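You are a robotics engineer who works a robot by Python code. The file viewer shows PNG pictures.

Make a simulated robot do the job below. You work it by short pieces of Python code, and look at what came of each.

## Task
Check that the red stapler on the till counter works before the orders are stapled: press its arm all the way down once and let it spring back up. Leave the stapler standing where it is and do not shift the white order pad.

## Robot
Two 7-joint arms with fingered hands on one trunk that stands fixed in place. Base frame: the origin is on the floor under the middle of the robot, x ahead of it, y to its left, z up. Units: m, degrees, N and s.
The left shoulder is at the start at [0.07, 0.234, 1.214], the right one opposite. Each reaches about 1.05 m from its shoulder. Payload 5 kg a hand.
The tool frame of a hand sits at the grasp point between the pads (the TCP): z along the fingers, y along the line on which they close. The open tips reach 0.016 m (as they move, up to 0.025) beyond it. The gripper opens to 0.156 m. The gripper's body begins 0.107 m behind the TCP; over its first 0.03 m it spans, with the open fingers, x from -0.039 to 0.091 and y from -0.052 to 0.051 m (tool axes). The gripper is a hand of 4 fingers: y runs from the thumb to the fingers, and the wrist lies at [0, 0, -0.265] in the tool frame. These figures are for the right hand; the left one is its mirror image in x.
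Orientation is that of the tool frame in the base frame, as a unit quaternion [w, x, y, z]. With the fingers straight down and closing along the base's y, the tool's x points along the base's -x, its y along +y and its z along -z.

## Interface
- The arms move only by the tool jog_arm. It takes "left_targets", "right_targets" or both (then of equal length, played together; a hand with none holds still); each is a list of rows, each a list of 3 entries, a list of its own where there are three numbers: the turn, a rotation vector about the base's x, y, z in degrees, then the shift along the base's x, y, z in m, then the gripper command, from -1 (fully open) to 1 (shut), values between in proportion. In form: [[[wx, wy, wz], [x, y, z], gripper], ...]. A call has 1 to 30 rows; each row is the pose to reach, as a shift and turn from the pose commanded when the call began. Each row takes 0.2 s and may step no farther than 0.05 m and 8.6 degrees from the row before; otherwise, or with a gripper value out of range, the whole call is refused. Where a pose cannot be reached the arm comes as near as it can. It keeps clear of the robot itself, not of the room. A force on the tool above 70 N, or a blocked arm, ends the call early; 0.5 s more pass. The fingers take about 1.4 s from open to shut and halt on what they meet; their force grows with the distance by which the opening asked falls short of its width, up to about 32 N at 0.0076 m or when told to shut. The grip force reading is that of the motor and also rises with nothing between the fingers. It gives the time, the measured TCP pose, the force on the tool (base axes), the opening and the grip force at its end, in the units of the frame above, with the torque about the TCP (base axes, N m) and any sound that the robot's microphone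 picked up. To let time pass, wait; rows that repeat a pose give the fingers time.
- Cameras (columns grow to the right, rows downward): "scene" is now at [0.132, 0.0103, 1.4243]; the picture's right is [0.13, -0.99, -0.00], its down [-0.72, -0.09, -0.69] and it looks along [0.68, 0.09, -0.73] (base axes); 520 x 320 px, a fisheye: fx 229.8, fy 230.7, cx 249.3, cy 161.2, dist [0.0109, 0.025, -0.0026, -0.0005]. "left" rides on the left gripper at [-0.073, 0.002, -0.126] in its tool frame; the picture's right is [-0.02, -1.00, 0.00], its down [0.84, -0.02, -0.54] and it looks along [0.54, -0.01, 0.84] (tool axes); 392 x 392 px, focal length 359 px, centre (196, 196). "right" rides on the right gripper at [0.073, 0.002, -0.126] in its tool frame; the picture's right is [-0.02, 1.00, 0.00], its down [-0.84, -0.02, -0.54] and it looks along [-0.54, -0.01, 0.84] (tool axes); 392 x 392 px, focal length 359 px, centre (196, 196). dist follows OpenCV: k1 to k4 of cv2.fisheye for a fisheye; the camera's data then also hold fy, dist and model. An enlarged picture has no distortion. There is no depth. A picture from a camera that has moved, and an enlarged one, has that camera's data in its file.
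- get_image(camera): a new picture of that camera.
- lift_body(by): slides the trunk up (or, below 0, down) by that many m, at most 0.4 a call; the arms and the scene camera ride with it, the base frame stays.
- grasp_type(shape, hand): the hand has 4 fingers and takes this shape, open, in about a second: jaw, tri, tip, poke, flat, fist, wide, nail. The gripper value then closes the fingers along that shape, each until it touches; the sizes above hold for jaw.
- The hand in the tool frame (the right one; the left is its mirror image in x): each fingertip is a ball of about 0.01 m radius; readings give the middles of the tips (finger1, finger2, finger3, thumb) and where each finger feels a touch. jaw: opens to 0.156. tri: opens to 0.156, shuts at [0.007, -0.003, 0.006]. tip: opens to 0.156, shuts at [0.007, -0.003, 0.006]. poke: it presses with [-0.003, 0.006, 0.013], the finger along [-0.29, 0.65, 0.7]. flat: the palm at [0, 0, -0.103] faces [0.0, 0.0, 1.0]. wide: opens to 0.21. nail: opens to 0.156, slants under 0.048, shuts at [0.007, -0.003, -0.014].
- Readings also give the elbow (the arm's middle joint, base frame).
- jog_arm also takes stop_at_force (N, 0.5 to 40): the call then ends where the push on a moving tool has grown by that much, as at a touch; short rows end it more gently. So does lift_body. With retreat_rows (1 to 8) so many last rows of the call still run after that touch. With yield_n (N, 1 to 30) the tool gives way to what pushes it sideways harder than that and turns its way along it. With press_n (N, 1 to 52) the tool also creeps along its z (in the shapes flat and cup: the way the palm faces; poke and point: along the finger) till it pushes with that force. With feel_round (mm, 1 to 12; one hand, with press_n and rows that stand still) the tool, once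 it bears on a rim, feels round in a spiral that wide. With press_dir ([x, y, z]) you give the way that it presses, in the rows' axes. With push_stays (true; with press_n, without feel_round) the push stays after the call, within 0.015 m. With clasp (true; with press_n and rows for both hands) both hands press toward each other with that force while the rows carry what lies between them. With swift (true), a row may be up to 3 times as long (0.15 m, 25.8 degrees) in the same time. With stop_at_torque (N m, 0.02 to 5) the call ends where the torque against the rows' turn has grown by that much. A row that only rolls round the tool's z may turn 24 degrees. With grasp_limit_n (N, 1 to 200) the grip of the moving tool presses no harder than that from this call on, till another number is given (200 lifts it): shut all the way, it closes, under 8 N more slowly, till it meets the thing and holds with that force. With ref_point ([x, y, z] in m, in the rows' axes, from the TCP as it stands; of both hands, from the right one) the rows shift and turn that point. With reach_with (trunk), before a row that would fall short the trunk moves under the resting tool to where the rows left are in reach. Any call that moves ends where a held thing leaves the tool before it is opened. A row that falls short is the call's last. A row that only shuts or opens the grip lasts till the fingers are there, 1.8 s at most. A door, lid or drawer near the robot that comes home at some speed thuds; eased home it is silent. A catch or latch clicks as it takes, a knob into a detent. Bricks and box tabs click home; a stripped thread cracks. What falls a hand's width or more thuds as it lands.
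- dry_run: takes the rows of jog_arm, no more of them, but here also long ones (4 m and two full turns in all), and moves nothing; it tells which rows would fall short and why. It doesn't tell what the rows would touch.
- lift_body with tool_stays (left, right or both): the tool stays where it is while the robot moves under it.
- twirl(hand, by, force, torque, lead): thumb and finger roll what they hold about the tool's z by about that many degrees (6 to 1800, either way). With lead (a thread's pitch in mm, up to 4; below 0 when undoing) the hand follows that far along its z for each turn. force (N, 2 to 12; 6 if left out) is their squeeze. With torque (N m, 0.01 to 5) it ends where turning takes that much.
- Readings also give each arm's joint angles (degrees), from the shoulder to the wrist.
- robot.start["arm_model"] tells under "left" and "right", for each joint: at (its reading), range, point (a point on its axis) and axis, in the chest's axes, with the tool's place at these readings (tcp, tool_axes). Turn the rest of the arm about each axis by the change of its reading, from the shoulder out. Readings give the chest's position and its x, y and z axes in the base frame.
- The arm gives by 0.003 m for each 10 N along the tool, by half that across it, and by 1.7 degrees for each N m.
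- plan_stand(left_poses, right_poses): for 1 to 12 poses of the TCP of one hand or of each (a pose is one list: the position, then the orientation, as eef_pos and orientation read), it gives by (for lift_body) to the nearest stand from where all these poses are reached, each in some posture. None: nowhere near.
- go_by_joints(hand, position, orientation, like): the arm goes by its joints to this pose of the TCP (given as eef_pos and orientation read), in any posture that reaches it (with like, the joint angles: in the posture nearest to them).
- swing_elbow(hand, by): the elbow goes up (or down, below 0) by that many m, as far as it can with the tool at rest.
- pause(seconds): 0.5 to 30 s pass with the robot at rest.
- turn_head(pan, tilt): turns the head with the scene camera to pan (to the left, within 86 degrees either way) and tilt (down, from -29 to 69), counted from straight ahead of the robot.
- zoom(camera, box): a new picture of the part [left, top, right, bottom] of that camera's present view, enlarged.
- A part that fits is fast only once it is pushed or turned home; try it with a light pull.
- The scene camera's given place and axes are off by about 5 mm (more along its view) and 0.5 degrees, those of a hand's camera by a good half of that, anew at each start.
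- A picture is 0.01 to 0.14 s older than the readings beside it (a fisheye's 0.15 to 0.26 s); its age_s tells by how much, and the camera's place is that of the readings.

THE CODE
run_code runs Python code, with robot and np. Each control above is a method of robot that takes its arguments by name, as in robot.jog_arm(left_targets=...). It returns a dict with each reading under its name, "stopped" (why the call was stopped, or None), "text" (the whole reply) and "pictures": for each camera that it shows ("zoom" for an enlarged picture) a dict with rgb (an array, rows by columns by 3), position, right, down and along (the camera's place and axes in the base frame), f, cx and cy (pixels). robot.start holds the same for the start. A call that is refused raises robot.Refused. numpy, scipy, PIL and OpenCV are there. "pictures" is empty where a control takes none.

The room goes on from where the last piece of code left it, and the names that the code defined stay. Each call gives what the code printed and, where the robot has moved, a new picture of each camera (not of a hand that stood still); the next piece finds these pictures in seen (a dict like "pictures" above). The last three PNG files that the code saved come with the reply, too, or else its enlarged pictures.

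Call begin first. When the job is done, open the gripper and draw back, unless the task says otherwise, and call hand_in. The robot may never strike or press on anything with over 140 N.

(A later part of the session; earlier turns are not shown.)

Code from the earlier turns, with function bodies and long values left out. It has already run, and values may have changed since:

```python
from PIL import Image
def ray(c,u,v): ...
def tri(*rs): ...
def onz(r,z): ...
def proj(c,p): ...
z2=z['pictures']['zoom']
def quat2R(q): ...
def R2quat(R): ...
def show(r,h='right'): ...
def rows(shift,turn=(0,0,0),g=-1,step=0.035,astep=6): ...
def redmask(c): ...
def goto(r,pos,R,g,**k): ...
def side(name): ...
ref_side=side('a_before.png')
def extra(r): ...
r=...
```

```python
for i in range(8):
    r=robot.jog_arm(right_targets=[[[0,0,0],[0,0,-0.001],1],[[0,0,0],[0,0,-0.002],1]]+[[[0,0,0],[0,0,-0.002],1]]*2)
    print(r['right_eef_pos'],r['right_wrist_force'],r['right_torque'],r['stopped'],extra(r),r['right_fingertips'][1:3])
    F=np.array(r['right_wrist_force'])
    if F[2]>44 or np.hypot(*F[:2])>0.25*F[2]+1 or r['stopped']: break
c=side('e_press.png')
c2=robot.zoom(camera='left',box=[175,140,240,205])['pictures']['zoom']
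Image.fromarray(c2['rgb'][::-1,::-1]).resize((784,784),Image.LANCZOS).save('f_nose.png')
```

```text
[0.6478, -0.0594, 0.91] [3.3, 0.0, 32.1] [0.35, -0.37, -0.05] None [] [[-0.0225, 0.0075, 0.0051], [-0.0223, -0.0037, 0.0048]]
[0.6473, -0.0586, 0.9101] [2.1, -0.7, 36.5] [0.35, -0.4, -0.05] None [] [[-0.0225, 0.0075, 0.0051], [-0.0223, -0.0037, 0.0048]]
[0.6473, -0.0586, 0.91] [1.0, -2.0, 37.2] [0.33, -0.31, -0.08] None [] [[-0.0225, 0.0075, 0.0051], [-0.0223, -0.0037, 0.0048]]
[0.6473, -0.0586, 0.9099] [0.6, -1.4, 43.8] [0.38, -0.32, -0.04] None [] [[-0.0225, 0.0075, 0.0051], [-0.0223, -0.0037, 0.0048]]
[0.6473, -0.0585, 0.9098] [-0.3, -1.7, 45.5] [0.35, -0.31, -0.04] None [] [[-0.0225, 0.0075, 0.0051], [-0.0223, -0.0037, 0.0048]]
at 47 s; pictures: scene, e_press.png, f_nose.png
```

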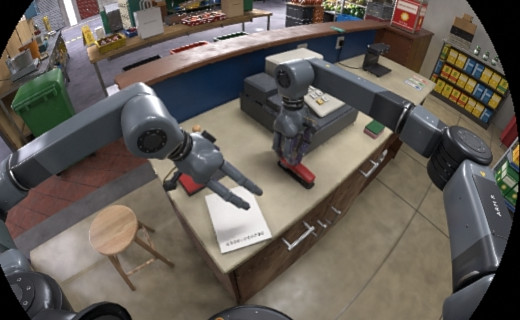

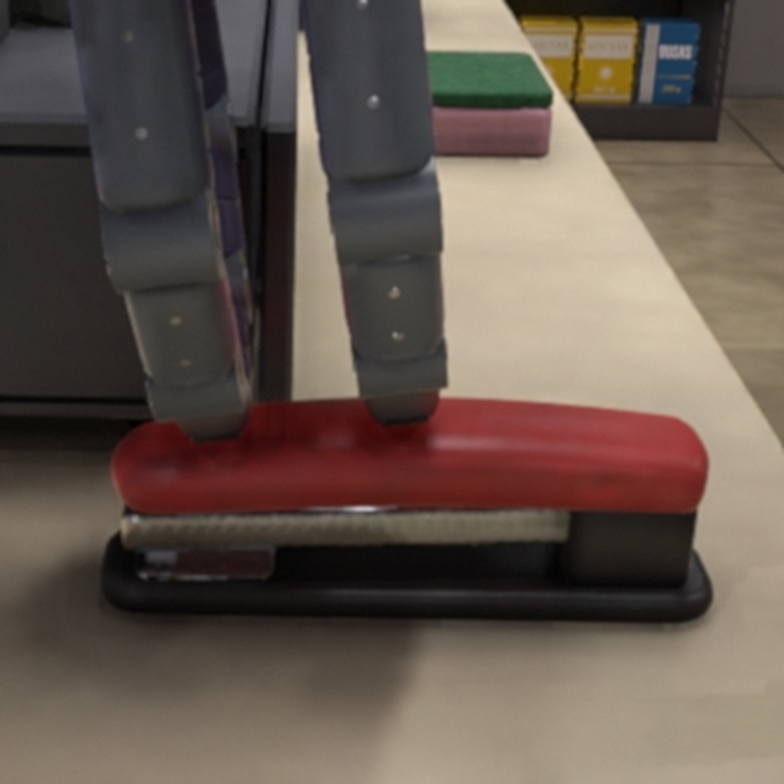

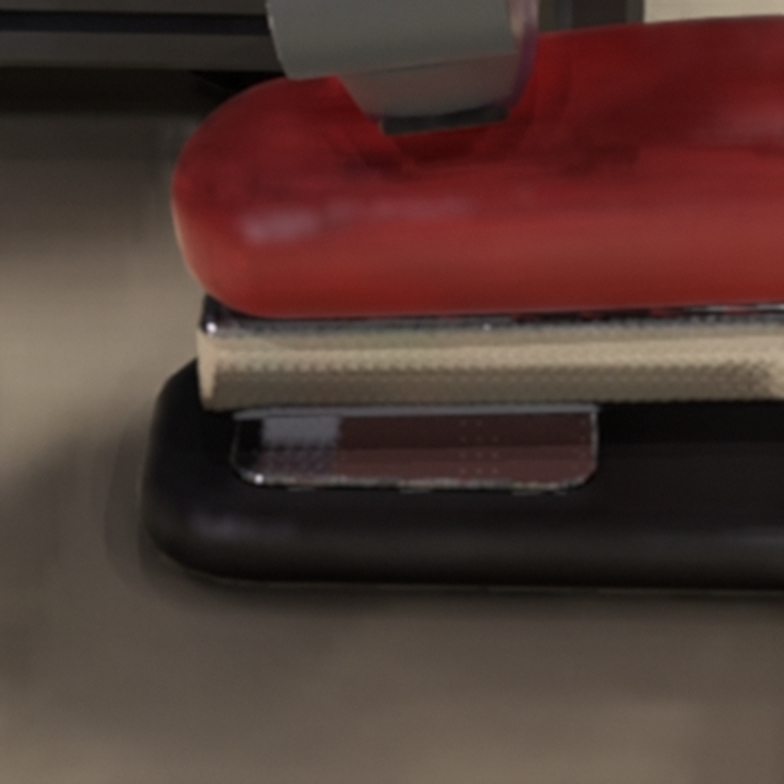

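```python
r=robot.jog_arm(right_targets=rows([0,0,0.055],g=1,step=0.003));show(r);print(extra(r))
r=robot.jog_arm(right_targets=rows([0,0,0.04],g=1,step=0.01));show(r);print(extra(r))
c=side('g_after.png')
for cc in (ref_side,c):
    m=redmask(cc);ys,xs=np.where(m);print(xs.min(),xs.max(),ys.min(),ys.max())
```

```text
t 51.5 stop None pos [0.6468, -0.0613, 0.941] q [-0.082, -0.384, 0.919, -0.032] F [0.0, 0.0, -0.1] T [-0.01, 0.01, 0.0] w 0.0002 j [88.7, 24.5, -89.0, 68.9, -91.2, 100.1, 89.0] elb [0.4039, -0.3479, 1.2013]
[]
t 52.7 stop None pos [0.6483, -0.0609, 0.9804] q [-0.083, -0.384, 0.919, -0.033] F [0.0, 0.1, 0.1] T [-0.05, 0.0, -0.04] w 0.0002 j [91.3, 24.2, -87.7, 68.4, -89.9, 103.3, 88.8] elb [0.4022, -0.3473, 1.2202]
[]
28 327 134 221
27 327 134 222
at 53 s; pictures: scene, right, left, g_after.png
```

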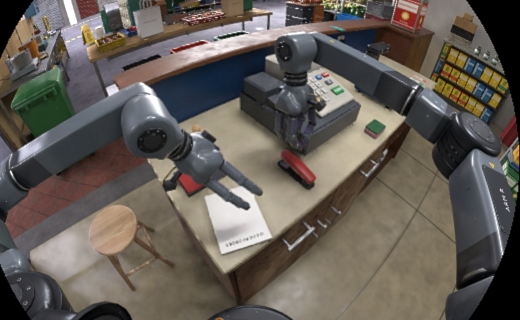

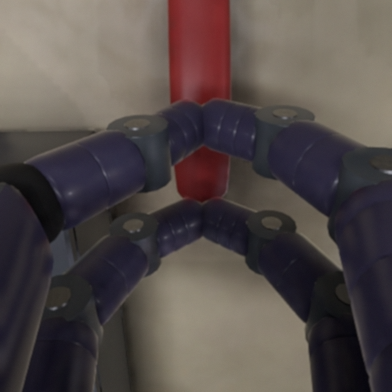

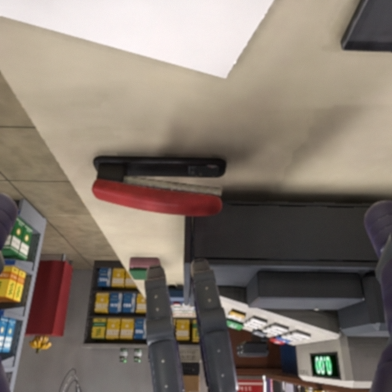

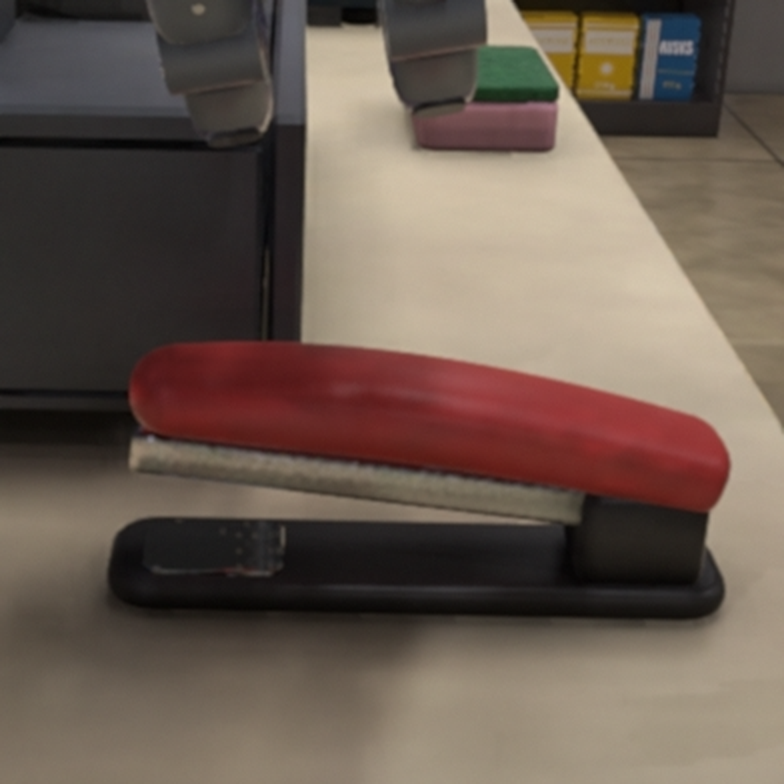

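```python
r=robot.jog_arm(right_targets=rows([-0.02,-0.02,0.12],g=1),left_targets=rows([0,0.03,0.12]))
r=robot.jog_arm(right_targets=rows([-0.06,-0.2,0.02],g=-1,step=0.03),left_targets=rows([0.02,0.2,0.02],step=0.03)[:7] if False else [[[0,0,0],(np.array([0.02,0.18,0.02])*(i+1)/len(rows([-0.06,-0.2,0.02],step=0.03))).tolist(),-1] for i in range(len(rows([-0.06,-0.2,0.02],step=0.03)))])
r=robot.pause(seconds=1);show(r);show(r,'left')
zf=robot.zoom(camera='scene',box=[160,60,400,280])['pictures']['zoom']
print(zf['position'],z2['position'])
Image.fromarray(np.hstack([z2['rgb'],zf['rgb']])).save('h_compare.png')
```

```text
t 56.9 stop None pos [0.567, -0.2821, 1.1214] q [-0.083, -0.384, 0.919, -0.032] F [-0.1, 0.0, 0.7] T [0.0, 0.0, -0.01] w 0.1553 j [114.0, 56.2, -99.1, 89.5, -78.8, 111.0, 77.5] elb [0.2711, -0.5108, 1.2947]
t 56.9 stop None pos [0.5076, 0.3206, 1.129] q [0.105, 0.888, -0.366, 0.258] F [0.1, 0.2, -0.1] T [-0.01, -0.01, 0.01] w 0.156 j [68.3, 102.4, -53.0, 118.4, -64.1, 72.5, 63.0] elb [0.0306, 0.5806, 1.2485]
[0.1317 0.0103 1.4197] [0.132  0.0103 1.4243]
at 57 s; pictures: scene, right, left, h_compare.png
```

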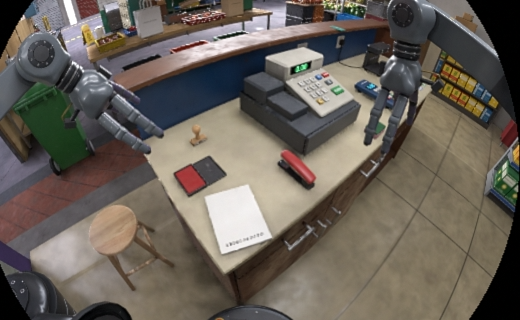

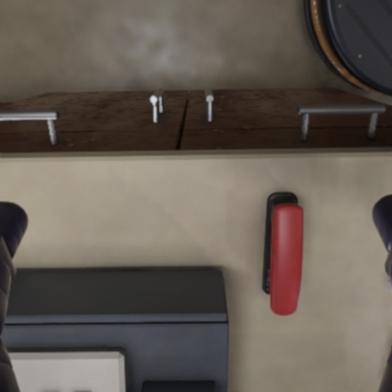

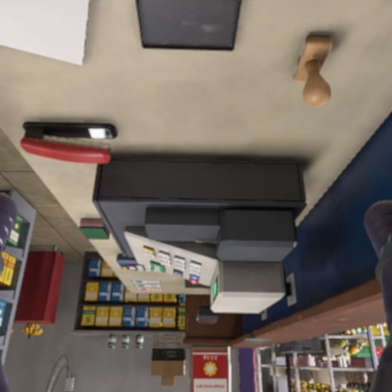

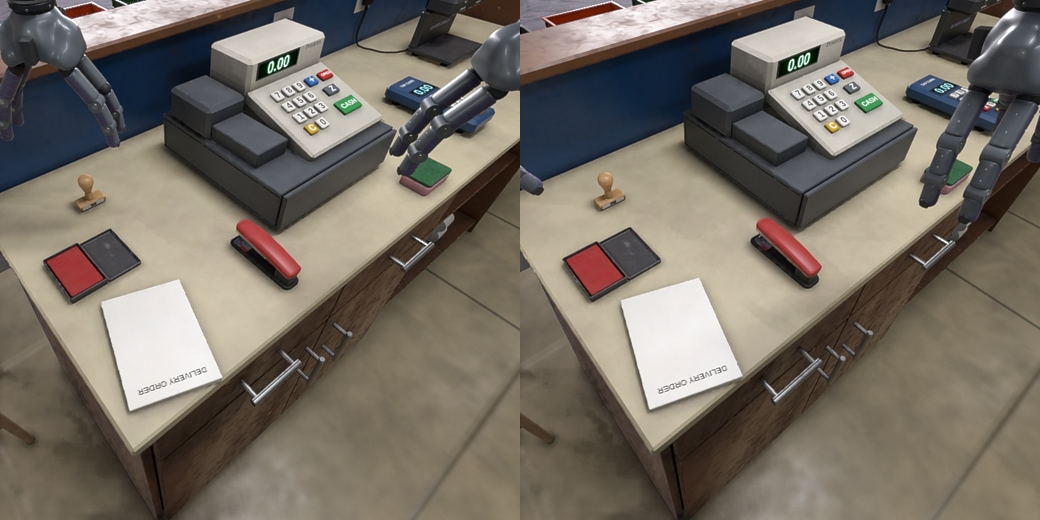

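Request:
hand_in()

```text
Handed in.
```

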